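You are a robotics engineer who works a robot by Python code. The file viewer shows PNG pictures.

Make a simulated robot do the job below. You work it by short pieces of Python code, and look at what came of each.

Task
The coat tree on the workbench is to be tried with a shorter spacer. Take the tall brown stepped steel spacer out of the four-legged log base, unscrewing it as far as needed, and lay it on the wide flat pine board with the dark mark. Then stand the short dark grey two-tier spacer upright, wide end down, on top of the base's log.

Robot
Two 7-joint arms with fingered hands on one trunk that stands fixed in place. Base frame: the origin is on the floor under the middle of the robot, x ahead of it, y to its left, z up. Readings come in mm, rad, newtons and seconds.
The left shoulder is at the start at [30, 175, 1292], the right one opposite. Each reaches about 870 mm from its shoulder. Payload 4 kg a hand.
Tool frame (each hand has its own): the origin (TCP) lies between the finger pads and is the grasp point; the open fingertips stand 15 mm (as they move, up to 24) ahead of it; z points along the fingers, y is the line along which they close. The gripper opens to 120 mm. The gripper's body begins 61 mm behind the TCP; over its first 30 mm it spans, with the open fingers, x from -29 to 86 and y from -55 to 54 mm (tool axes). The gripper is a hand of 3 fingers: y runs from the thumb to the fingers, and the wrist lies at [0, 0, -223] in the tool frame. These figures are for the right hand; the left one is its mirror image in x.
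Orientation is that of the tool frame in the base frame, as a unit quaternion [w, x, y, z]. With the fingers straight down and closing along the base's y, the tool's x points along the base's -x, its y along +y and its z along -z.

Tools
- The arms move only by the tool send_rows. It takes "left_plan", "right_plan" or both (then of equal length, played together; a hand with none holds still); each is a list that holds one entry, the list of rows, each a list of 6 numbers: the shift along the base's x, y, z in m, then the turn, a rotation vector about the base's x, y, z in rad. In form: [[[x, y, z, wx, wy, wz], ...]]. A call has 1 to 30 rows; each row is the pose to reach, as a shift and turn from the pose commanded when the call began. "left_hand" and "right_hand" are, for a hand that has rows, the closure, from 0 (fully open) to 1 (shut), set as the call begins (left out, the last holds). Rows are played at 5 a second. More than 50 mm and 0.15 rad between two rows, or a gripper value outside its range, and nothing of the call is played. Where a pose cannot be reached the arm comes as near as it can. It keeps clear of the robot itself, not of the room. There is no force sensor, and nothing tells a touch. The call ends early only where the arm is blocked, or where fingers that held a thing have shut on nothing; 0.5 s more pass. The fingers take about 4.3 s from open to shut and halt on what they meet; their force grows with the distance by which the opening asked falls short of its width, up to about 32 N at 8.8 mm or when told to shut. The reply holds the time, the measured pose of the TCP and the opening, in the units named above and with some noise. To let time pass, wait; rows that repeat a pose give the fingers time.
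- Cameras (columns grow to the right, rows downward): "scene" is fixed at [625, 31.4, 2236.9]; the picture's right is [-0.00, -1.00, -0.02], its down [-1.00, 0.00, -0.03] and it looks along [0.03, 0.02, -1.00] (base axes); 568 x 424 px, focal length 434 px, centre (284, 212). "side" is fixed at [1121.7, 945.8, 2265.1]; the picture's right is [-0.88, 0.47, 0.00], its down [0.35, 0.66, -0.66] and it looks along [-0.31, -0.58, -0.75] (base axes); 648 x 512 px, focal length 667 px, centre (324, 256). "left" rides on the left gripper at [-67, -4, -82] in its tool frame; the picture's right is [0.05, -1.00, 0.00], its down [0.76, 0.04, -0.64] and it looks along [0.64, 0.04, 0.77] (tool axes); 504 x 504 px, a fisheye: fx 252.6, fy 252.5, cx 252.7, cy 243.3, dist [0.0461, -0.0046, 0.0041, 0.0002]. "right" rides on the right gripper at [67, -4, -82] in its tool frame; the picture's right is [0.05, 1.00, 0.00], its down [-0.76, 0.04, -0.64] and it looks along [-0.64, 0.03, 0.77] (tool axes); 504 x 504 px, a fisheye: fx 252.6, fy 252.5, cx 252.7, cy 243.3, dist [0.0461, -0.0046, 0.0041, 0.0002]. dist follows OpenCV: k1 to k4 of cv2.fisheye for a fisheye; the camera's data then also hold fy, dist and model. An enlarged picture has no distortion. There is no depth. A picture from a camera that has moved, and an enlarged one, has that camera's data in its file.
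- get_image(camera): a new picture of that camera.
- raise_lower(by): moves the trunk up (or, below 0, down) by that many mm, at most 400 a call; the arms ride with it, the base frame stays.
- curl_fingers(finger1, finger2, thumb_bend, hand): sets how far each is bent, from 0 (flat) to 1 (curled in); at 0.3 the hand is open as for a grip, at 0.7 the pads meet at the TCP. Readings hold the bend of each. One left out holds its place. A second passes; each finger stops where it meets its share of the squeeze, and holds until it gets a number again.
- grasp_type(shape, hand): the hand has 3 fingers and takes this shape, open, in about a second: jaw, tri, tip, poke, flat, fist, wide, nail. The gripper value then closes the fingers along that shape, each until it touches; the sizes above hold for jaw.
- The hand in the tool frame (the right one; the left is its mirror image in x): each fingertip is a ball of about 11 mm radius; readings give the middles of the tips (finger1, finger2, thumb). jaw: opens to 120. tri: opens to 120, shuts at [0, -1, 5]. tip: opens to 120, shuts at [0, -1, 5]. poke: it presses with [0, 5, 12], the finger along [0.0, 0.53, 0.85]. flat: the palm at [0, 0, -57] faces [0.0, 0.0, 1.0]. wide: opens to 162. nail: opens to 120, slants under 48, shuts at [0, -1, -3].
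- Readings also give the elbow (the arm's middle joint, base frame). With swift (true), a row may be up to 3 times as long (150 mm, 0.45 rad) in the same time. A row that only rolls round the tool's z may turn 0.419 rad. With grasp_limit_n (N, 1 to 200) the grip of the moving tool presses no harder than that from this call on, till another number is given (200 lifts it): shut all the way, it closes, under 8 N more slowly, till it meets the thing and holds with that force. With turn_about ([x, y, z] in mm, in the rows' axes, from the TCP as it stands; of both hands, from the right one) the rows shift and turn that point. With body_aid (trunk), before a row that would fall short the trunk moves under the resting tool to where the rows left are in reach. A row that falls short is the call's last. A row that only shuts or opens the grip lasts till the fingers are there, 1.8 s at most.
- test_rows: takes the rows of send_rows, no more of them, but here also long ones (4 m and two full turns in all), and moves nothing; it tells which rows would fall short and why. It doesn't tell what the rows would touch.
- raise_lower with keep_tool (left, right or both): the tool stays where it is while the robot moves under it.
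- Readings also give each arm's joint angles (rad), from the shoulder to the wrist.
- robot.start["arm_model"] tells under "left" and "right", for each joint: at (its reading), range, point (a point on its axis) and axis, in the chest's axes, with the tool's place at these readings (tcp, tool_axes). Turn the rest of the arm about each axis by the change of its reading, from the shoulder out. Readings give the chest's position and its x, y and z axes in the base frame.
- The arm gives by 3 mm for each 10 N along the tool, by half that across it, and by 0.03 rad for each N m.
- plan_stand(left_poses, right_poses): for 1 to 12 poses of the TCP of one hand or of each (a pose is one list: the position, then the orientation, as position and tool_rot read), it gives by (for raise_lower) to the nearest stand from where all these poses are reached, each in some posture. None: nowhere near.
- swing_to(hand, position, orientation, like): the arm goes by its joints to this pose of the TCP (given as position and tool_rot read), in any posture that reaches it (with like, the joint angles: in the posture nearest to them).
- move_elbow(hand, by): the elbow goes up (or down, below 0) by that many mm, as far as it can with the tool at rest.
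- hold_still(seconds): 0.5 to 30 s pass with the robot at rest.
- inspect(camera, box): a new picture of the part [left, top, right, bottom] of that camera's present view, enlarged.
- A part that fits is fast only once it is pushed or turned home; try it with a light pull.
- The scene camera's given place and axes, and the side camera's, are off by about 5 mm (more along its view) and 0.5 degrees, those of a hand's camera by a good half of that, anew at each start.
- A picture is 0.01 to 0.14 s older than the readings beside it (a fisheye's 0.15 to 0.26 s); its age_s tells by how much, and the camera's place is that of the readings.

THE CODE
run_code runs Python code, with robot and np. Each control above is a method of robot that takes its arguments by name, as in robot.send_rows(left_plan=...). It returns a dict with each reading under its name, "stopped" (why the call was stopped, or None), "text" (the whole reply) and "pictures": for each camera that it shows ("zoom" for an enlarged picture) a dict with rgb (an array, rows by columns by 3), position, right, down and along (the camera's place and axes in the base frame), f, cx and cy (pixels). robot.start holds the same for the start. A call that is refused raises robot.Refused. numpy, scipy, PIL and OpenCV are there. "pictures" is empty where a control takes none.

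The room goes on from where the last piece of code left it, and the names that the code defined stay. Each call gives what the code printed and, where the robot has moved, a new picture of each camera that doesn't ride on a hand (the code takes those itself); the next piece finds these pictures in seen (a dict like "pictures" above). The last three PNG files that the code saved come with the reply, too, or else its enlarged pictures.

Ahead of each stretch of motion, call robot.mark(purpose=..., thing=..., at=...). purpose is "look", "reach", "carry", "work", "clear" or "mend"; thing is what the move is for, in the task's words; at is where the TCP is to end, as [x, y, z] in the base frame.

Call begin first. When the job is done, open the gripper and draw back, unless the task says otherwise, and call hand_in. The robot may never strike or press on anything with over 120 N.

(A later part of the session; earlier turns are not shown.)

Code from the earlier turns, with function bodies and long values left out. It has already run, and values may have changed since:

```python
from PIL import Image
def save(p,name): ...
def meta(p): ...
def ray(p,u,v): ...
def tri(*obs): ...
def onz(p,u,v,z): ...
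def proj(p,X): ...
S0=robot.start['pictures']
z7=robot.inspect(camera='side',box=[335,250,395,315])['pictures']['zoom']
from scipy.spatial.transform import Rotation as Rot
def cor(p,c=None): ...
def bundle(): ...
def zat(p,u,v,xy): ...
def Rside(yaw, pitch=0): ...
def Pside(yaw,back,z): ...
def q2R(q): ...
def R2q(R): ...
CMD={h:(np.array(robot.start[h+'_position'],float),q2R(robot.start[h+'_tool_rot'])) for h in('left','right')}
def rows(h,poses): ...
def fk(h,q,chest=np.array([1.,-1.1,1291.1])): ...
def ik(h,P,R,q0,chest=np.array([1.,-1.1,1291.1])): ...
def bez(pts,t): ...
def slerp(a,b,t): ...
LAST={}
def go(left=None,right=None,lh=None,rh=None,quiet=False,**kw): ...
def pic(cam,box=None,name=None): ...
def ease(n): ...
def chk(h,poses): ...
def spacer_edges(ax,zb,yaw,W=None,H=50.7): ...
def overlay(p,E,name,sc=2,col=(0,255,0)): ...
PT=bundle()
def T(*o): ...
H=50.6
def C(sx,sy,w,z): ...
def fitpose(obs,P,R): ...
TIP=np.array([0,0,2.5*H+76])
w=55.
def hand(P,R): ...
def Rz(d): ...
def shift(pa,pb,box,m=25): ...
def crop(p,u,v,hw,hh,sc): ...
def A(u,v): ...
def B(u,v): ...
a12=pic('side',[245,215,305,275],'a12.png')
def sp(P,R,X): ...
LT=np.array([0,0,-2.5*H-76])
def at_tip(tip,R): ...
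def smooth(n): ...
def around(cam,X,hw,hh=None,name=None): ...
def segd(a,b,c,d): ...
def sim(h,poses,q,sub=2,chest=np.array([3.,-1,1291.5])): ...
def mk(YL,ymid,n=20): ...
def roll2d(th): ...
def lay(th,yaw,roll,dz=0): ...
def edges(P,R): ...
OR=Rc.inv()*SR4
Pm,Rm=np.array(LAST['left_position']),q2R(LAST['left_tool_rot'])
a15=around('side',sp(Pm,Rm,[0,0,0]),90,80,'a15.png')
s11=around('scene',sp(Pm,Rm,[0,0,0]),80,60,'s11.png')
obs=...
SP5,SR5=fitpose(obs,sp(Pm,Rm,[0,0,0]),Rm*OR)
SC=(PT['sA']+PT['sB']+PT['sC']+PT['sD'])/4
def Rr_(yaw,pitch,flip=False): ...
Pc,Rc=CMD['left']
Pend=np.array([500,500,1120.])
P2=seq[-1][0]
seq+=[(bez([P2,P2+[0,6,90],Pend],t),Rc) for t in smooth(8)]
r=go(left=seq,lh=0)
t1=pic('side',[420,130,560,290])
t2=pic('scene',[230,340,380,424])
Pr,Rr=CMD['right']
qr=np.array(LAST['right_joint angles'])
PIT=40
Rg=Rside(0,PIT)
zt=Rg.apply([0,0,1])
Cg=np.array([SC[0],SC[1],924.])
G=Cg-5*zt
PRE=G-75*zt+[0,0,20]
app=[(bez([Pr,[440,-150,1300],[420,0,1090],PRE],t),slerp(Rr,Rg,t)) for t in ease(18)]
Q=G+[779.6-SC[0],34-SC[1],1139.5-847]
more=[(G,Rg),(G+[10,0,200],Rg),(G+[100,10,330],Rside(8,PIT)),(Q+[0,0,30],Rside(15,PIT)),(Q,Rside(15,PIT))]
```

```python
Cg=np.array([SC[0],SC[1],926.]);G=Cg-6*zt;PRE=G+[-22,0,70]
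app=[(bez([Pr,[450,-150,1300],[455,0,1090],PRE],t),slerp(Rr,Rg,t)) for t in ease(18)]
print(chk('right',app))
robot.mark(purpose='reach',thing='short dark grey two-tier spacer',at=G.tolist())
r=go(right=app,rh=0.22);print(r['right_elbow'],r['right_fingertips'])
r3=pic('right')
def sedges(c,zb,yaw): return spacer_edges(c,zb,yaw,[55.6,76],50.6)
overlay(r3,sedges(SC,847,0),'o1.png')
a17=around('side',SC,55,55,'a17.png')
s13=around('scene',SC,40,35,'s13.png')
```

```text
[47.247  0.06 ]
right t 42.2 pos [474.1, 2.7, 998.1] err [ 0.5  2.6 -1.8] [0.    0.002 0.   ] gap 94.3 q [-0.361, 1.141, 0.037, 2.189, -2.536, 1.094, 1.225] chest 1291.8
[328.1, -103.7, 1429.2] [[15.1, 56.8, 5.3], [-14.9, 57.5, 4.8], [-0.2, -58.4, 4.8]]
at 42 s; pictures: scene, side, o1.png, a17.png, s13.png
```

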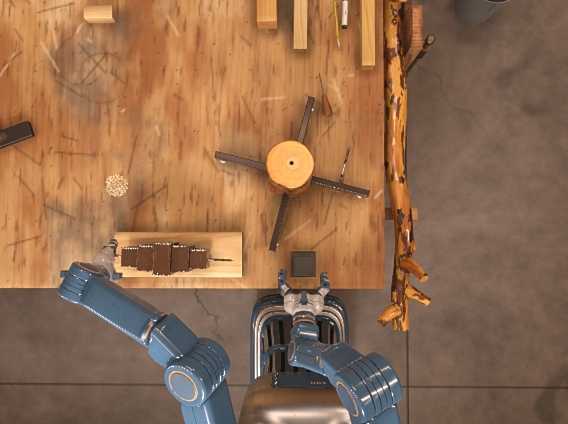

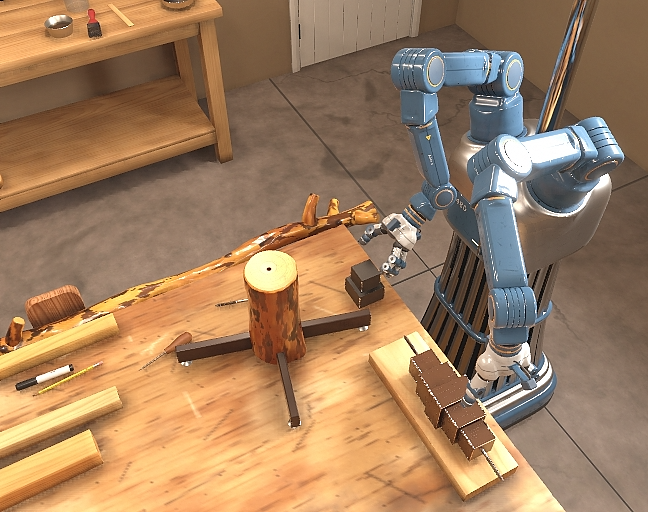

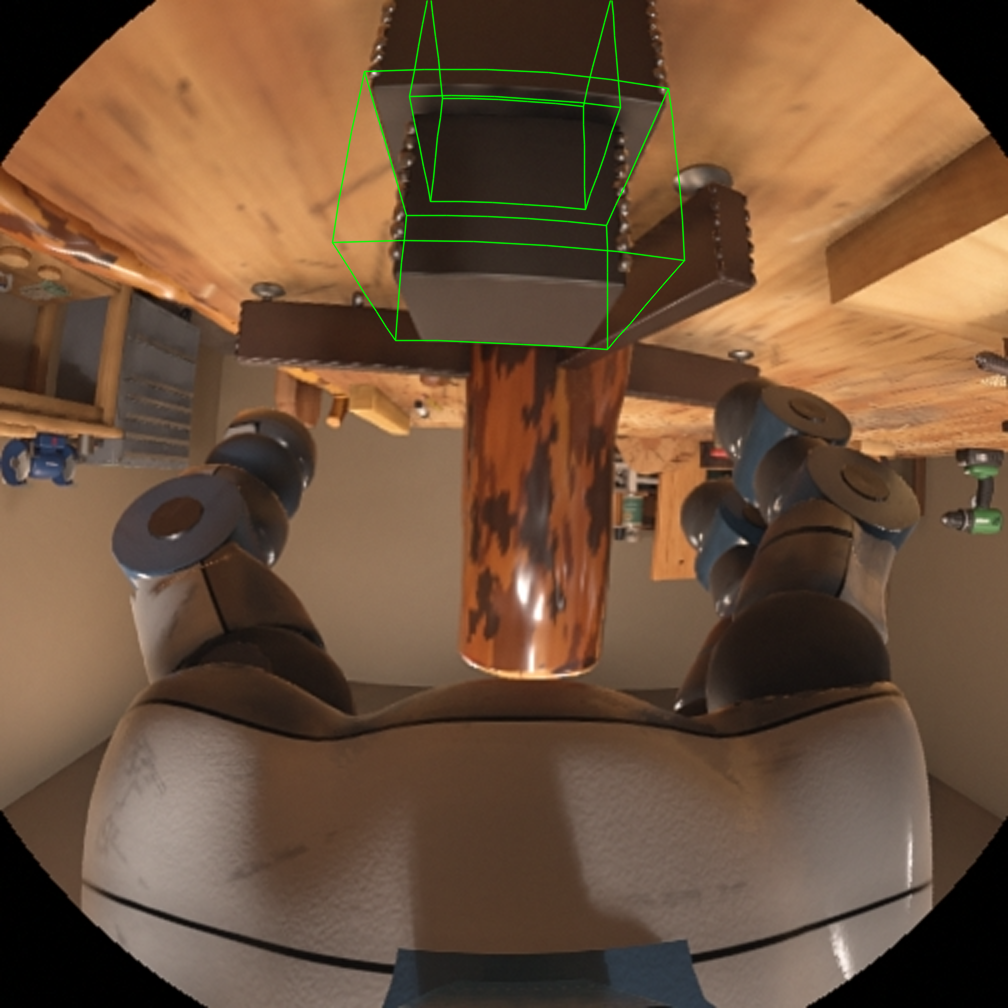

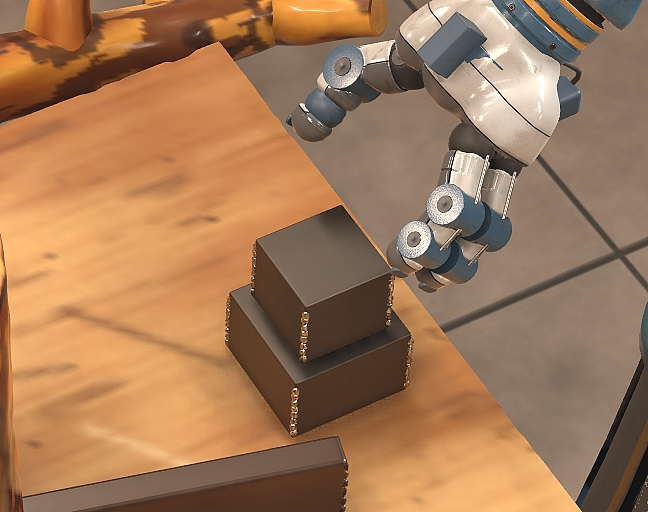

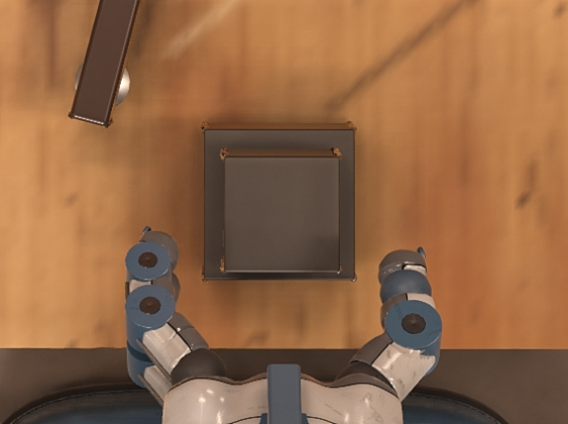

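```python
pts=[T((r3,198,136),(z7,361,70),(s13,340,271)),T((r3,313.5,140),(z7,447,183),(s13,225,271)),T((r3,210,169),(z7,217,130),(s13,340,156)),T((r3,297,173),(z7,303,244),(s13,225,156))]
print(pts);SC2=np.mean([p[0] for p in pts],axis=0);print(SC2)
assert np.linalg.norm(SC2-SC)<6
CMD['right']=(np.array(LAST['right_position'])*.7+CMD['right'][0]*.3,CMD['right'][1])
Cg=SC2+[0,0,-22.5];G=Cg-6*zt;Pc=CMD['right'][0]
r=go(right=[(Pc+(G-Pc)*t,Rg) for t in smooth(6)])
r=go(right=[(G,Rg)],rh=1);print(r['right_fingertips'],r['right_bend'])
r4=pic('right',name='r4.png')
a18=around('side',SC,55,55,'a18.png')
s14=pic('scene',[255,130,325,200],'s14.png')
```

```text
[(array([473.1, -26.5, 950.6]), [1.0, 0.6, 1.3]), (array([472.9,  28.3, 949.5]), [0.5, 0.7, 0.7]), (array([528.4, -27.3, 949.9]), [0.4, 0.7, 0.6]), (array([528.2,  29.6, 950.4]), [1.6, 0.4, 1.4])]
[500.65    1.025 950.1  ]
right t 43.8 pos [498.1, 1.9, 929.2] err [ 2.   0.9 -2.3] [0.    0.002 0.   ] gap 94.3 q [-0.295, 1.335, 0.002, 1.993, -2.627, 1.084, 1.239] chest 1291.8
right t 46.5 pos [498.2, 1.2, 930.1] err [ 2.1  0.2 -1.4] [0.002 0.002 0.001] gap 50.3 q [-0.293, 1.335, 0.0, 1.993, -2.632, 1.082, 1.241] chest 1291.8
[[14.8, 35.0, 5.2], [-14.6, 34.4, 4.7], [-0.5, -38.3, 2.6]] [0.54, 0.54, 0.53]
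at 47 s; pictures: scene, side, r4.png, a18.png, s14.png
```

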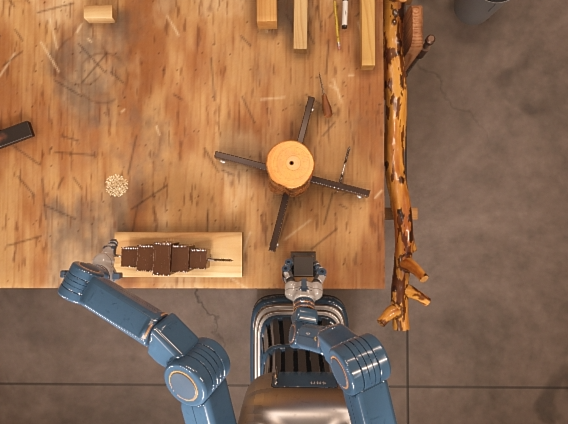

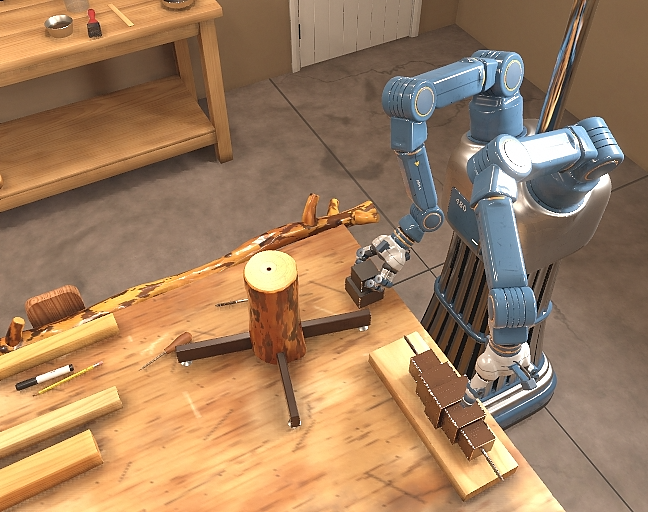

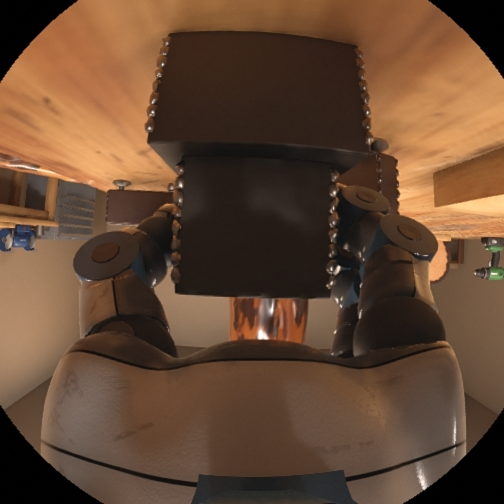

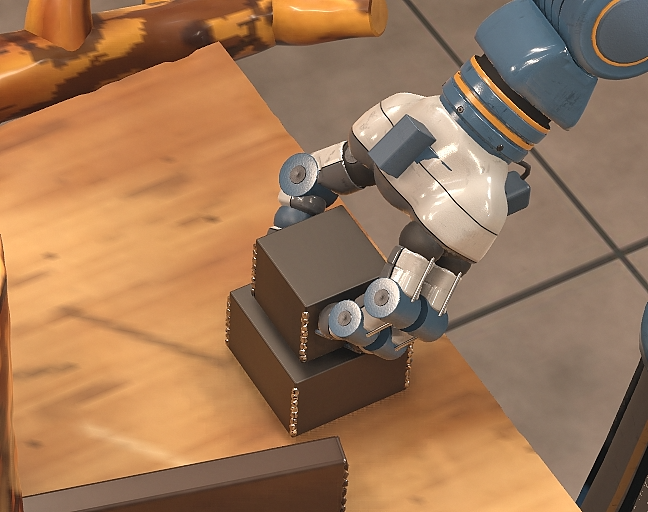

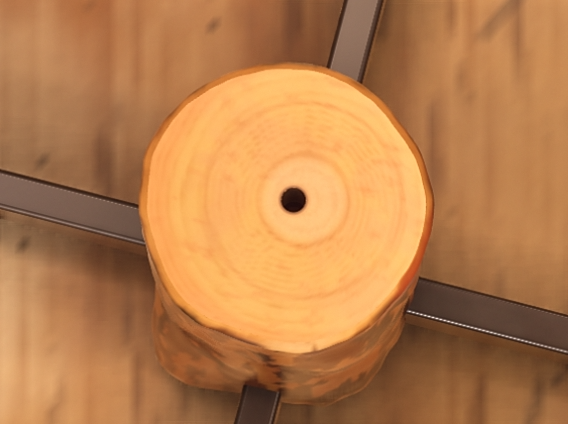

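```python
print(T((r4,359,45),(a18,407,389)),T((r4,371,152),(a18,412,335)))
Pm,Rm=np.array(LAST['right_position']),q2R(LAST['right_tool_rot'])
CMD['right']=(Pm.copy(),CMD['right'][1]);Pc,Rc=CMD['right']
BOT=np.array([SC2[0],SC2[1],848.])
OB=Rc.inv().apply(BOT-Pc)
RP=Rside(15,PIT);LOG=np.array([778.5,35,1139.5]);Q=LOG-RP.apply(OB);QH=Q+[0,0,22]
car=[(bez([Pc,Pc+[0,0,230],[510,5,1330],QH+[-70,-10,65],QH],t),slerp(Rc,RP,t)) for t in smooth(21)]
print(chk('right',car),robot.test_rows(right_plan=rows('right',car+[(Q,RP)]))['text'])
bs=np.array([P+R.apply(OB) for P,R in car]);print(bs.round())
assert all(b[2]>1158 or np.linalg.norm(b[:2]-LOG[:2])>150 for b in bs)
robot.mark(purpose='carry',thing='short dark grey two-tier spacer',at=Q.tolist())
r=go(right=car);print(r['right_fingertips'],r['chest axes'])
r5=pic('right',name='r5.png')
a19=around('side',LOG+[0,0,60],55,55,'a19.png')
s15=pic('scene',[255,130,325,200],'s15.png')
```

```text
(array([464. ,  39.6, 850.5]), [0.9, 0.9]) (array([463.8,  38.9, 899.1]), [0.8, 0.8])
[4.0274e+01 1.8000e-02] every row is in reach
right fingertips at the last pose, as now bent (base frame): [[760.0, 66.0, 1207.0], [779.0, 71.0, 1230.0], [787.0, -3.0, 1219.0]]
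[[5.010e+02 1.000e+00 8.600e+02]
 [5.010e+02 1.000e+00 8.810e+02]
 [5.010e+02 1.000e+00 9.090e+02]
 [5.020e+02 1.000e+00 9.440e+02]
 [5.050e+02 2.000e+00 9.820e+02]
 [5.090e+02 3.000e+00 1.022e+03]
 [5.170e+02 4.000e+00 1.061e+03]
 [5.280e+02 5.000e+00 1.099e+03]
 [5.430e+02 7.000e+00 1.131e+03]
 [5.630e+02 9.000e+00 1.158e+03]
 [5.870e+02 1.200e+01 1.179e+03]
 [6.130e+02 1.500e+01 1.193e+03]
 [6.410e+02 1.800e+01 1.201e+03]
 [6.690e+02 2.200e+01 1.202e+03]
 [6.960e+02 2.500e+01 1.200e+03]
 [7.200e+02 2.800e+01 1.194e+03]
 [7.400e+02 3.000e+01 1.186e+03]
 [7.560e+02 3.200e+01 1.178e+03]
 [7.680e+02 3.300e+01 1.170e+03]
 [7.750e+02 3.400e+01 1.165e+03]
 [7.780e+02 3.500e+01 1.162e+03]]
right t 51.7 pos [774.8, 34.2, 1243.4] err [-1.3 -0.3 -0.2] [-0.003  0.004 -0.004] gap 49.7 q [-0.201, 1.108, 0.286, 0.878, -1.021, 0.543, -1.025] chest 1292.2
[[16.0, 34.6, 5.0], [-14.6, 34.4, 4.7], [-0.3, -36.6, 3.1]] [[1.0, 0.0, -0.0013], [0.0, 1.0, -0.0001], [0.0013, 0.0001, 1.0]]
at 52 s; pictures: scene, side, r5.png, a19.png, s15.png
```

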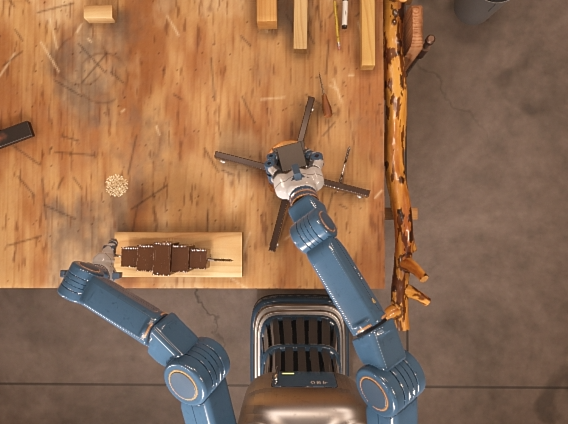

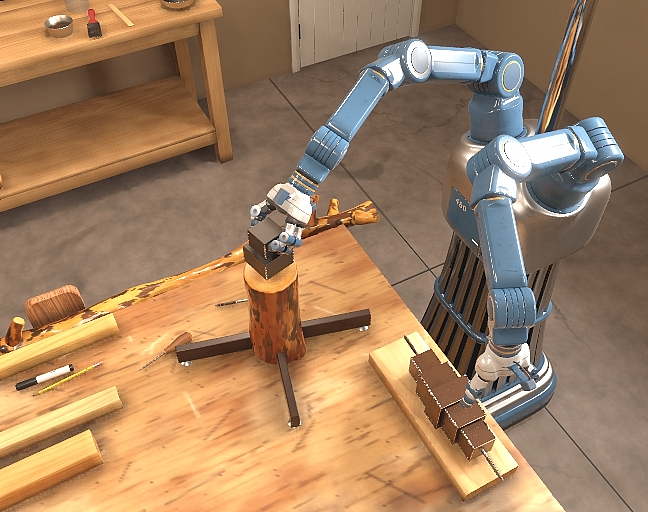

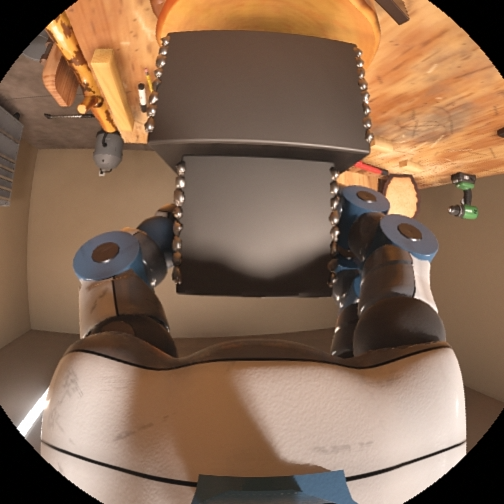

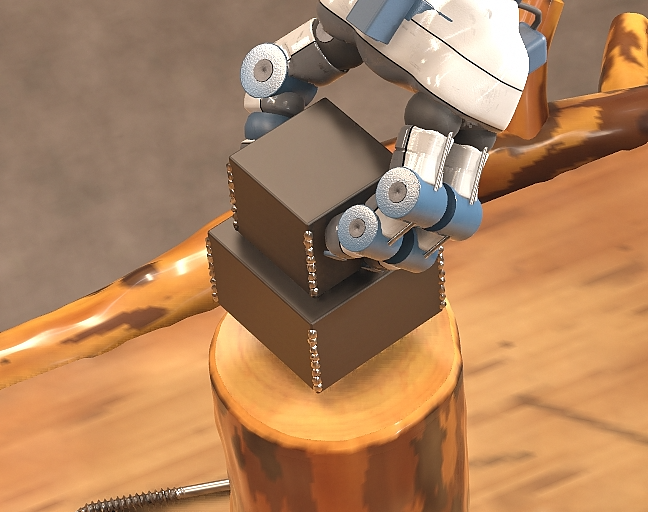

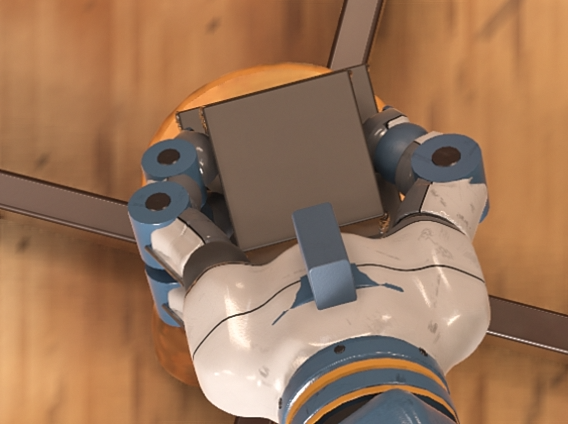

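```python
obs=[(C(1,-1,55.3,101),a19,230,157),(C(1,-1,55.3,101),s15,348,70),(C(1,1,55.3,101),a19,306,224),(C(1,1,55.3,101),s15,202,108),(C(-1,-1,55.3,101),a19,325,98),(C(-1,-1,55.3,101),s15,385,215),(C(-1,1,55.3,101),s15,240,252),
(C(1,1,75,0),a19,319,392),(C(1,-1,75,0),a19,216,302),(C(-1,1,75,0),a19,444,309),(C(1,1,75,50.5),a19,312,324),(C(1,-1,75,50.5),a19,208,233),(C(1,1,75,50.5),s15,178,113),(C(1,-1,75,50.5),s15,367,65)]
BP,BR=fitpose(obs,LOG+[0,0,22],Rz(15));print(BP,BR.as_euler('ZYX',degrees=True))
print('hole',T((s14,293,200),(a12,272,462)))
d=LOG-BP;print(d)
assert np.linalg.norm(d[:2])<8 and -27<d[2]<-17
Pc,Rc=CMD['right'];Pd=Pc+d+[0,0,-2]
robot.mark(purpose='carry',thing='short dark grey two-tier spacer',at=Pd.tolist())
r=go(right=[(Pc+(Pd-Pc)*np.array([min(1,1.5*t),min(1,1.5*t),t]),Rc) for t in (.25,.55,.78,.92,1)]);print(r['right_fingertips'],r['chest axes'])
r6=pic('right',name='r6.png')
a20=around('side',LOG+[0,0,60],55,55,'a20.png')
print(shift(a19,a20,(290,310,345,380),45),proj(cor(a19),LOG+BR.apply(C(1,1,75,25)))-proj(cor(a19),BP+BR.apply(C(1,1,75,25))))
```

```text
rms 1.14
[ 776.63363478   32.75017901 1162.24993101] [14.34369211  0.32832151 -0.80870372]
hole (array([ 779.7,   34.9, 1141.1]), [0.5, 0.5])
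[  1.86636522   2.24982099 -22.74993101]
right t 53.0 pos [776.3, 33.5, 1222.3] err [-1.7 -3.3  3.4] [-0.001  0.002 -0.003] gap 49.8 q [-0.201, 1.134, 0.255, 0.89, -1.04, 0.496, -0.984] chest 1292.5
[[15.7, 35.6, 4.6], [-16.6, 34.9, 5.7], [-0.1, -38.3, 3.8]] [[1.0, 0.0, -0.0007], [0.0, 1.0, 0.0002], [0.0007, -0.0002, 1.0]]
(0.75, 32.05, 0.8) [ 1.73475324 36.67876535]
at 53 s; pictures: scene, side, r6.png, a20.png
```

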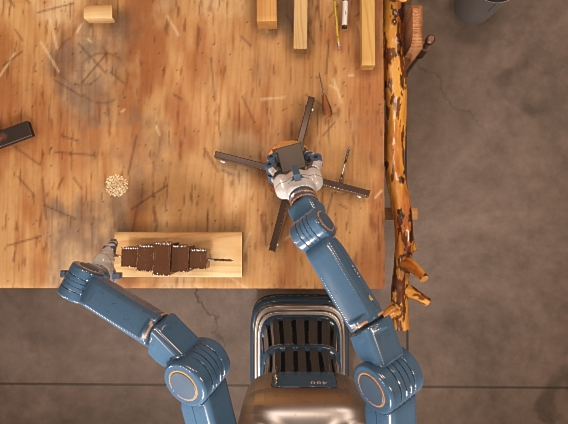

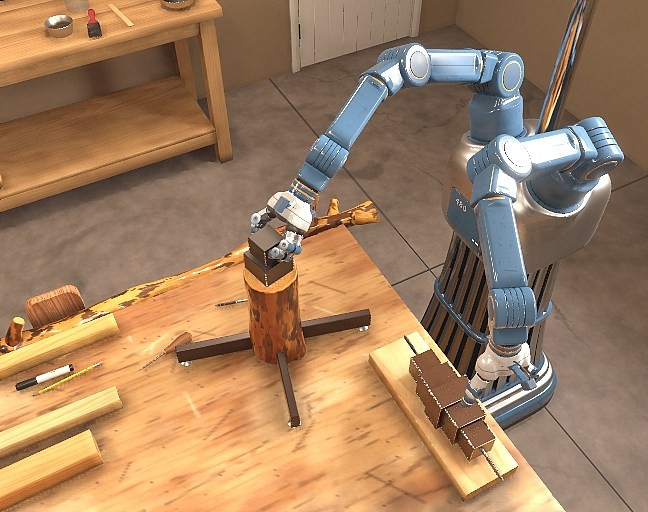

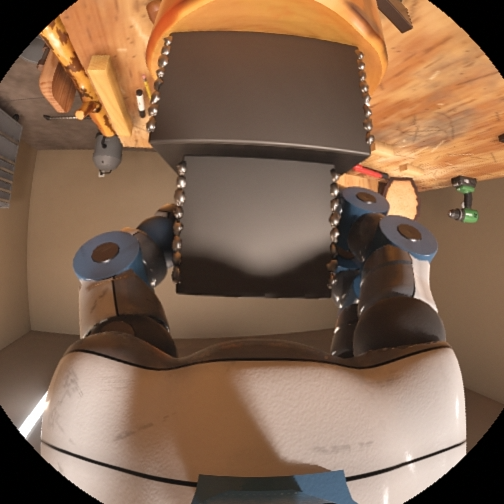

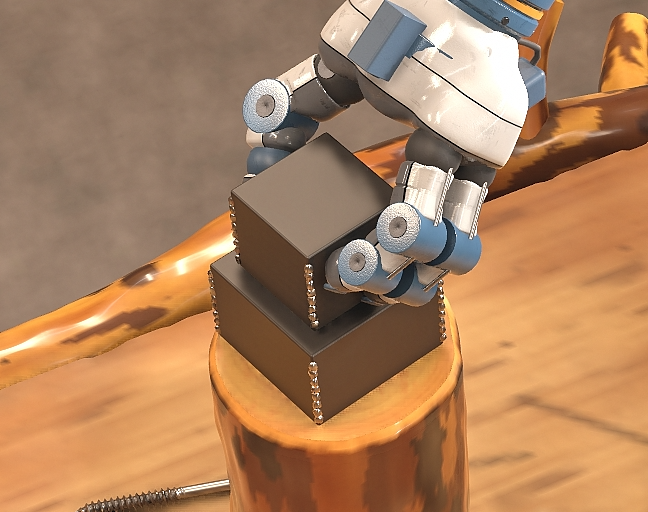

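```python
Pc,Rc=CMD['right'];P1=Pc+[-1,-2,2.5];ztp=Rc.apply([0,0,1])
Pend=np.array([600,-90,1340.])
seq=[(P1,Rc)]*7+[(bez([P1,P1-110*ztp,Pend],t),Rc) for t in smooth(10)]
print(chk('right',seq),robot.test_rows(right_plan=rows('right',seq))['text'])
robot.mark(purpose='clear',thing='short dark grey two-tier spacer',at=Pend.tolist())
r=go(right=seq,rh=0)
a21=pic('side',[215,205,545,510],'a21.png')
r7=pic('right');u,v=proj(cor(r7),LOG+[0,0,45]);r8=pic('right',[u-85,v-85,u+85,v+85],'r8.png')
sf=pic('scene');sd=pic('side')
d1=np.abs(sf['rgb'].astype(int)-S0['scene']['rgb']).clip(0,85).astype(np.uint8)*3
d2=np.abs(sd['rgb'].astype(int)-S0['side']['rgb']).clip(0,85).astype(np.uint8)*3
Image.fromarray(np.hstack([d1,d2[88:]])).save('m.png')
```

```text
[35.593  0.   ] every row is in reach
right fingertips at the last pose, as now bent (base frame): [[584.0, -59.0, 1325.0], [603.0, -54.0, 1349.0], [610.0, -127.0, 1338.0]]
right t 57.5 pos [600.0, -90.3, 1340.9] err [ 0.  -0.3  0.9] [-0.003  0.004 -0.004] gap 118.6 q [-0.11, 0.33, 0.176, 1.82, -1.016, 0.335, -0.864] chest 1292.4
at 57 s; pictures: scene, side, a21.png, r8.png, m.png
```

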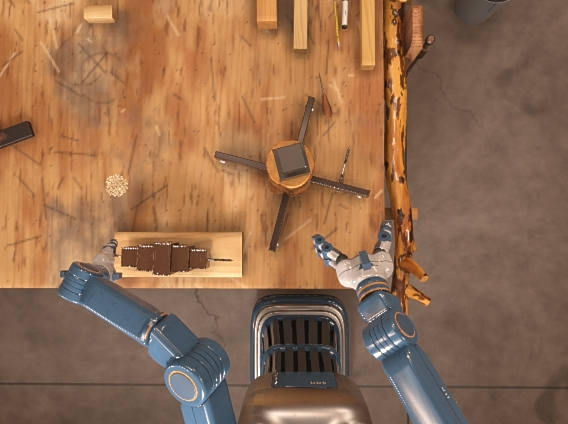

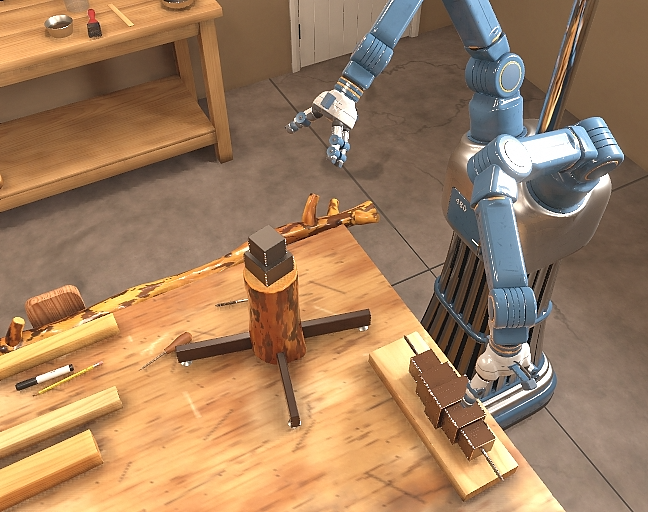

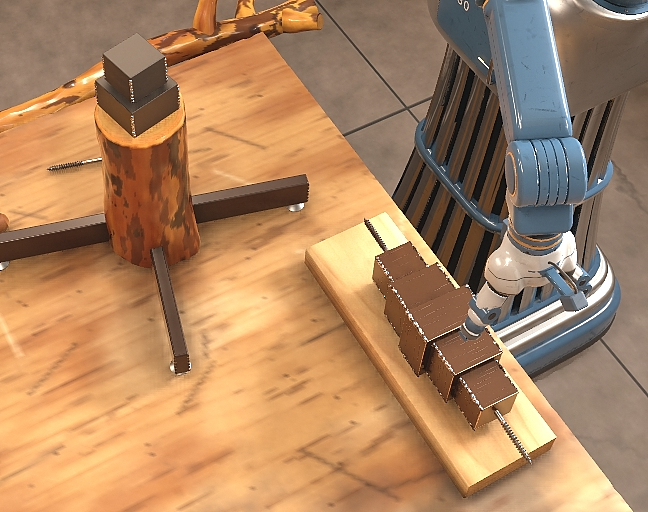

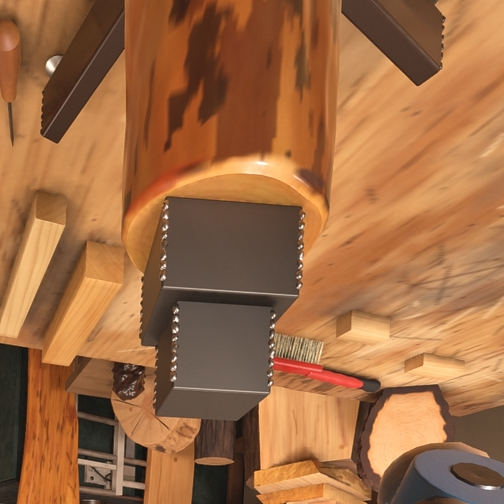

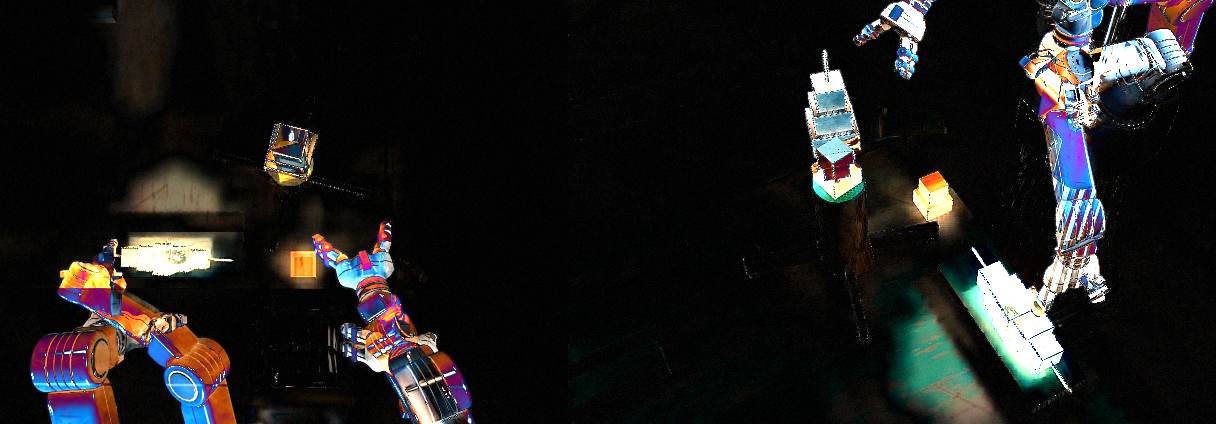

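Request:
hand_in()

```text
Handed in.
```

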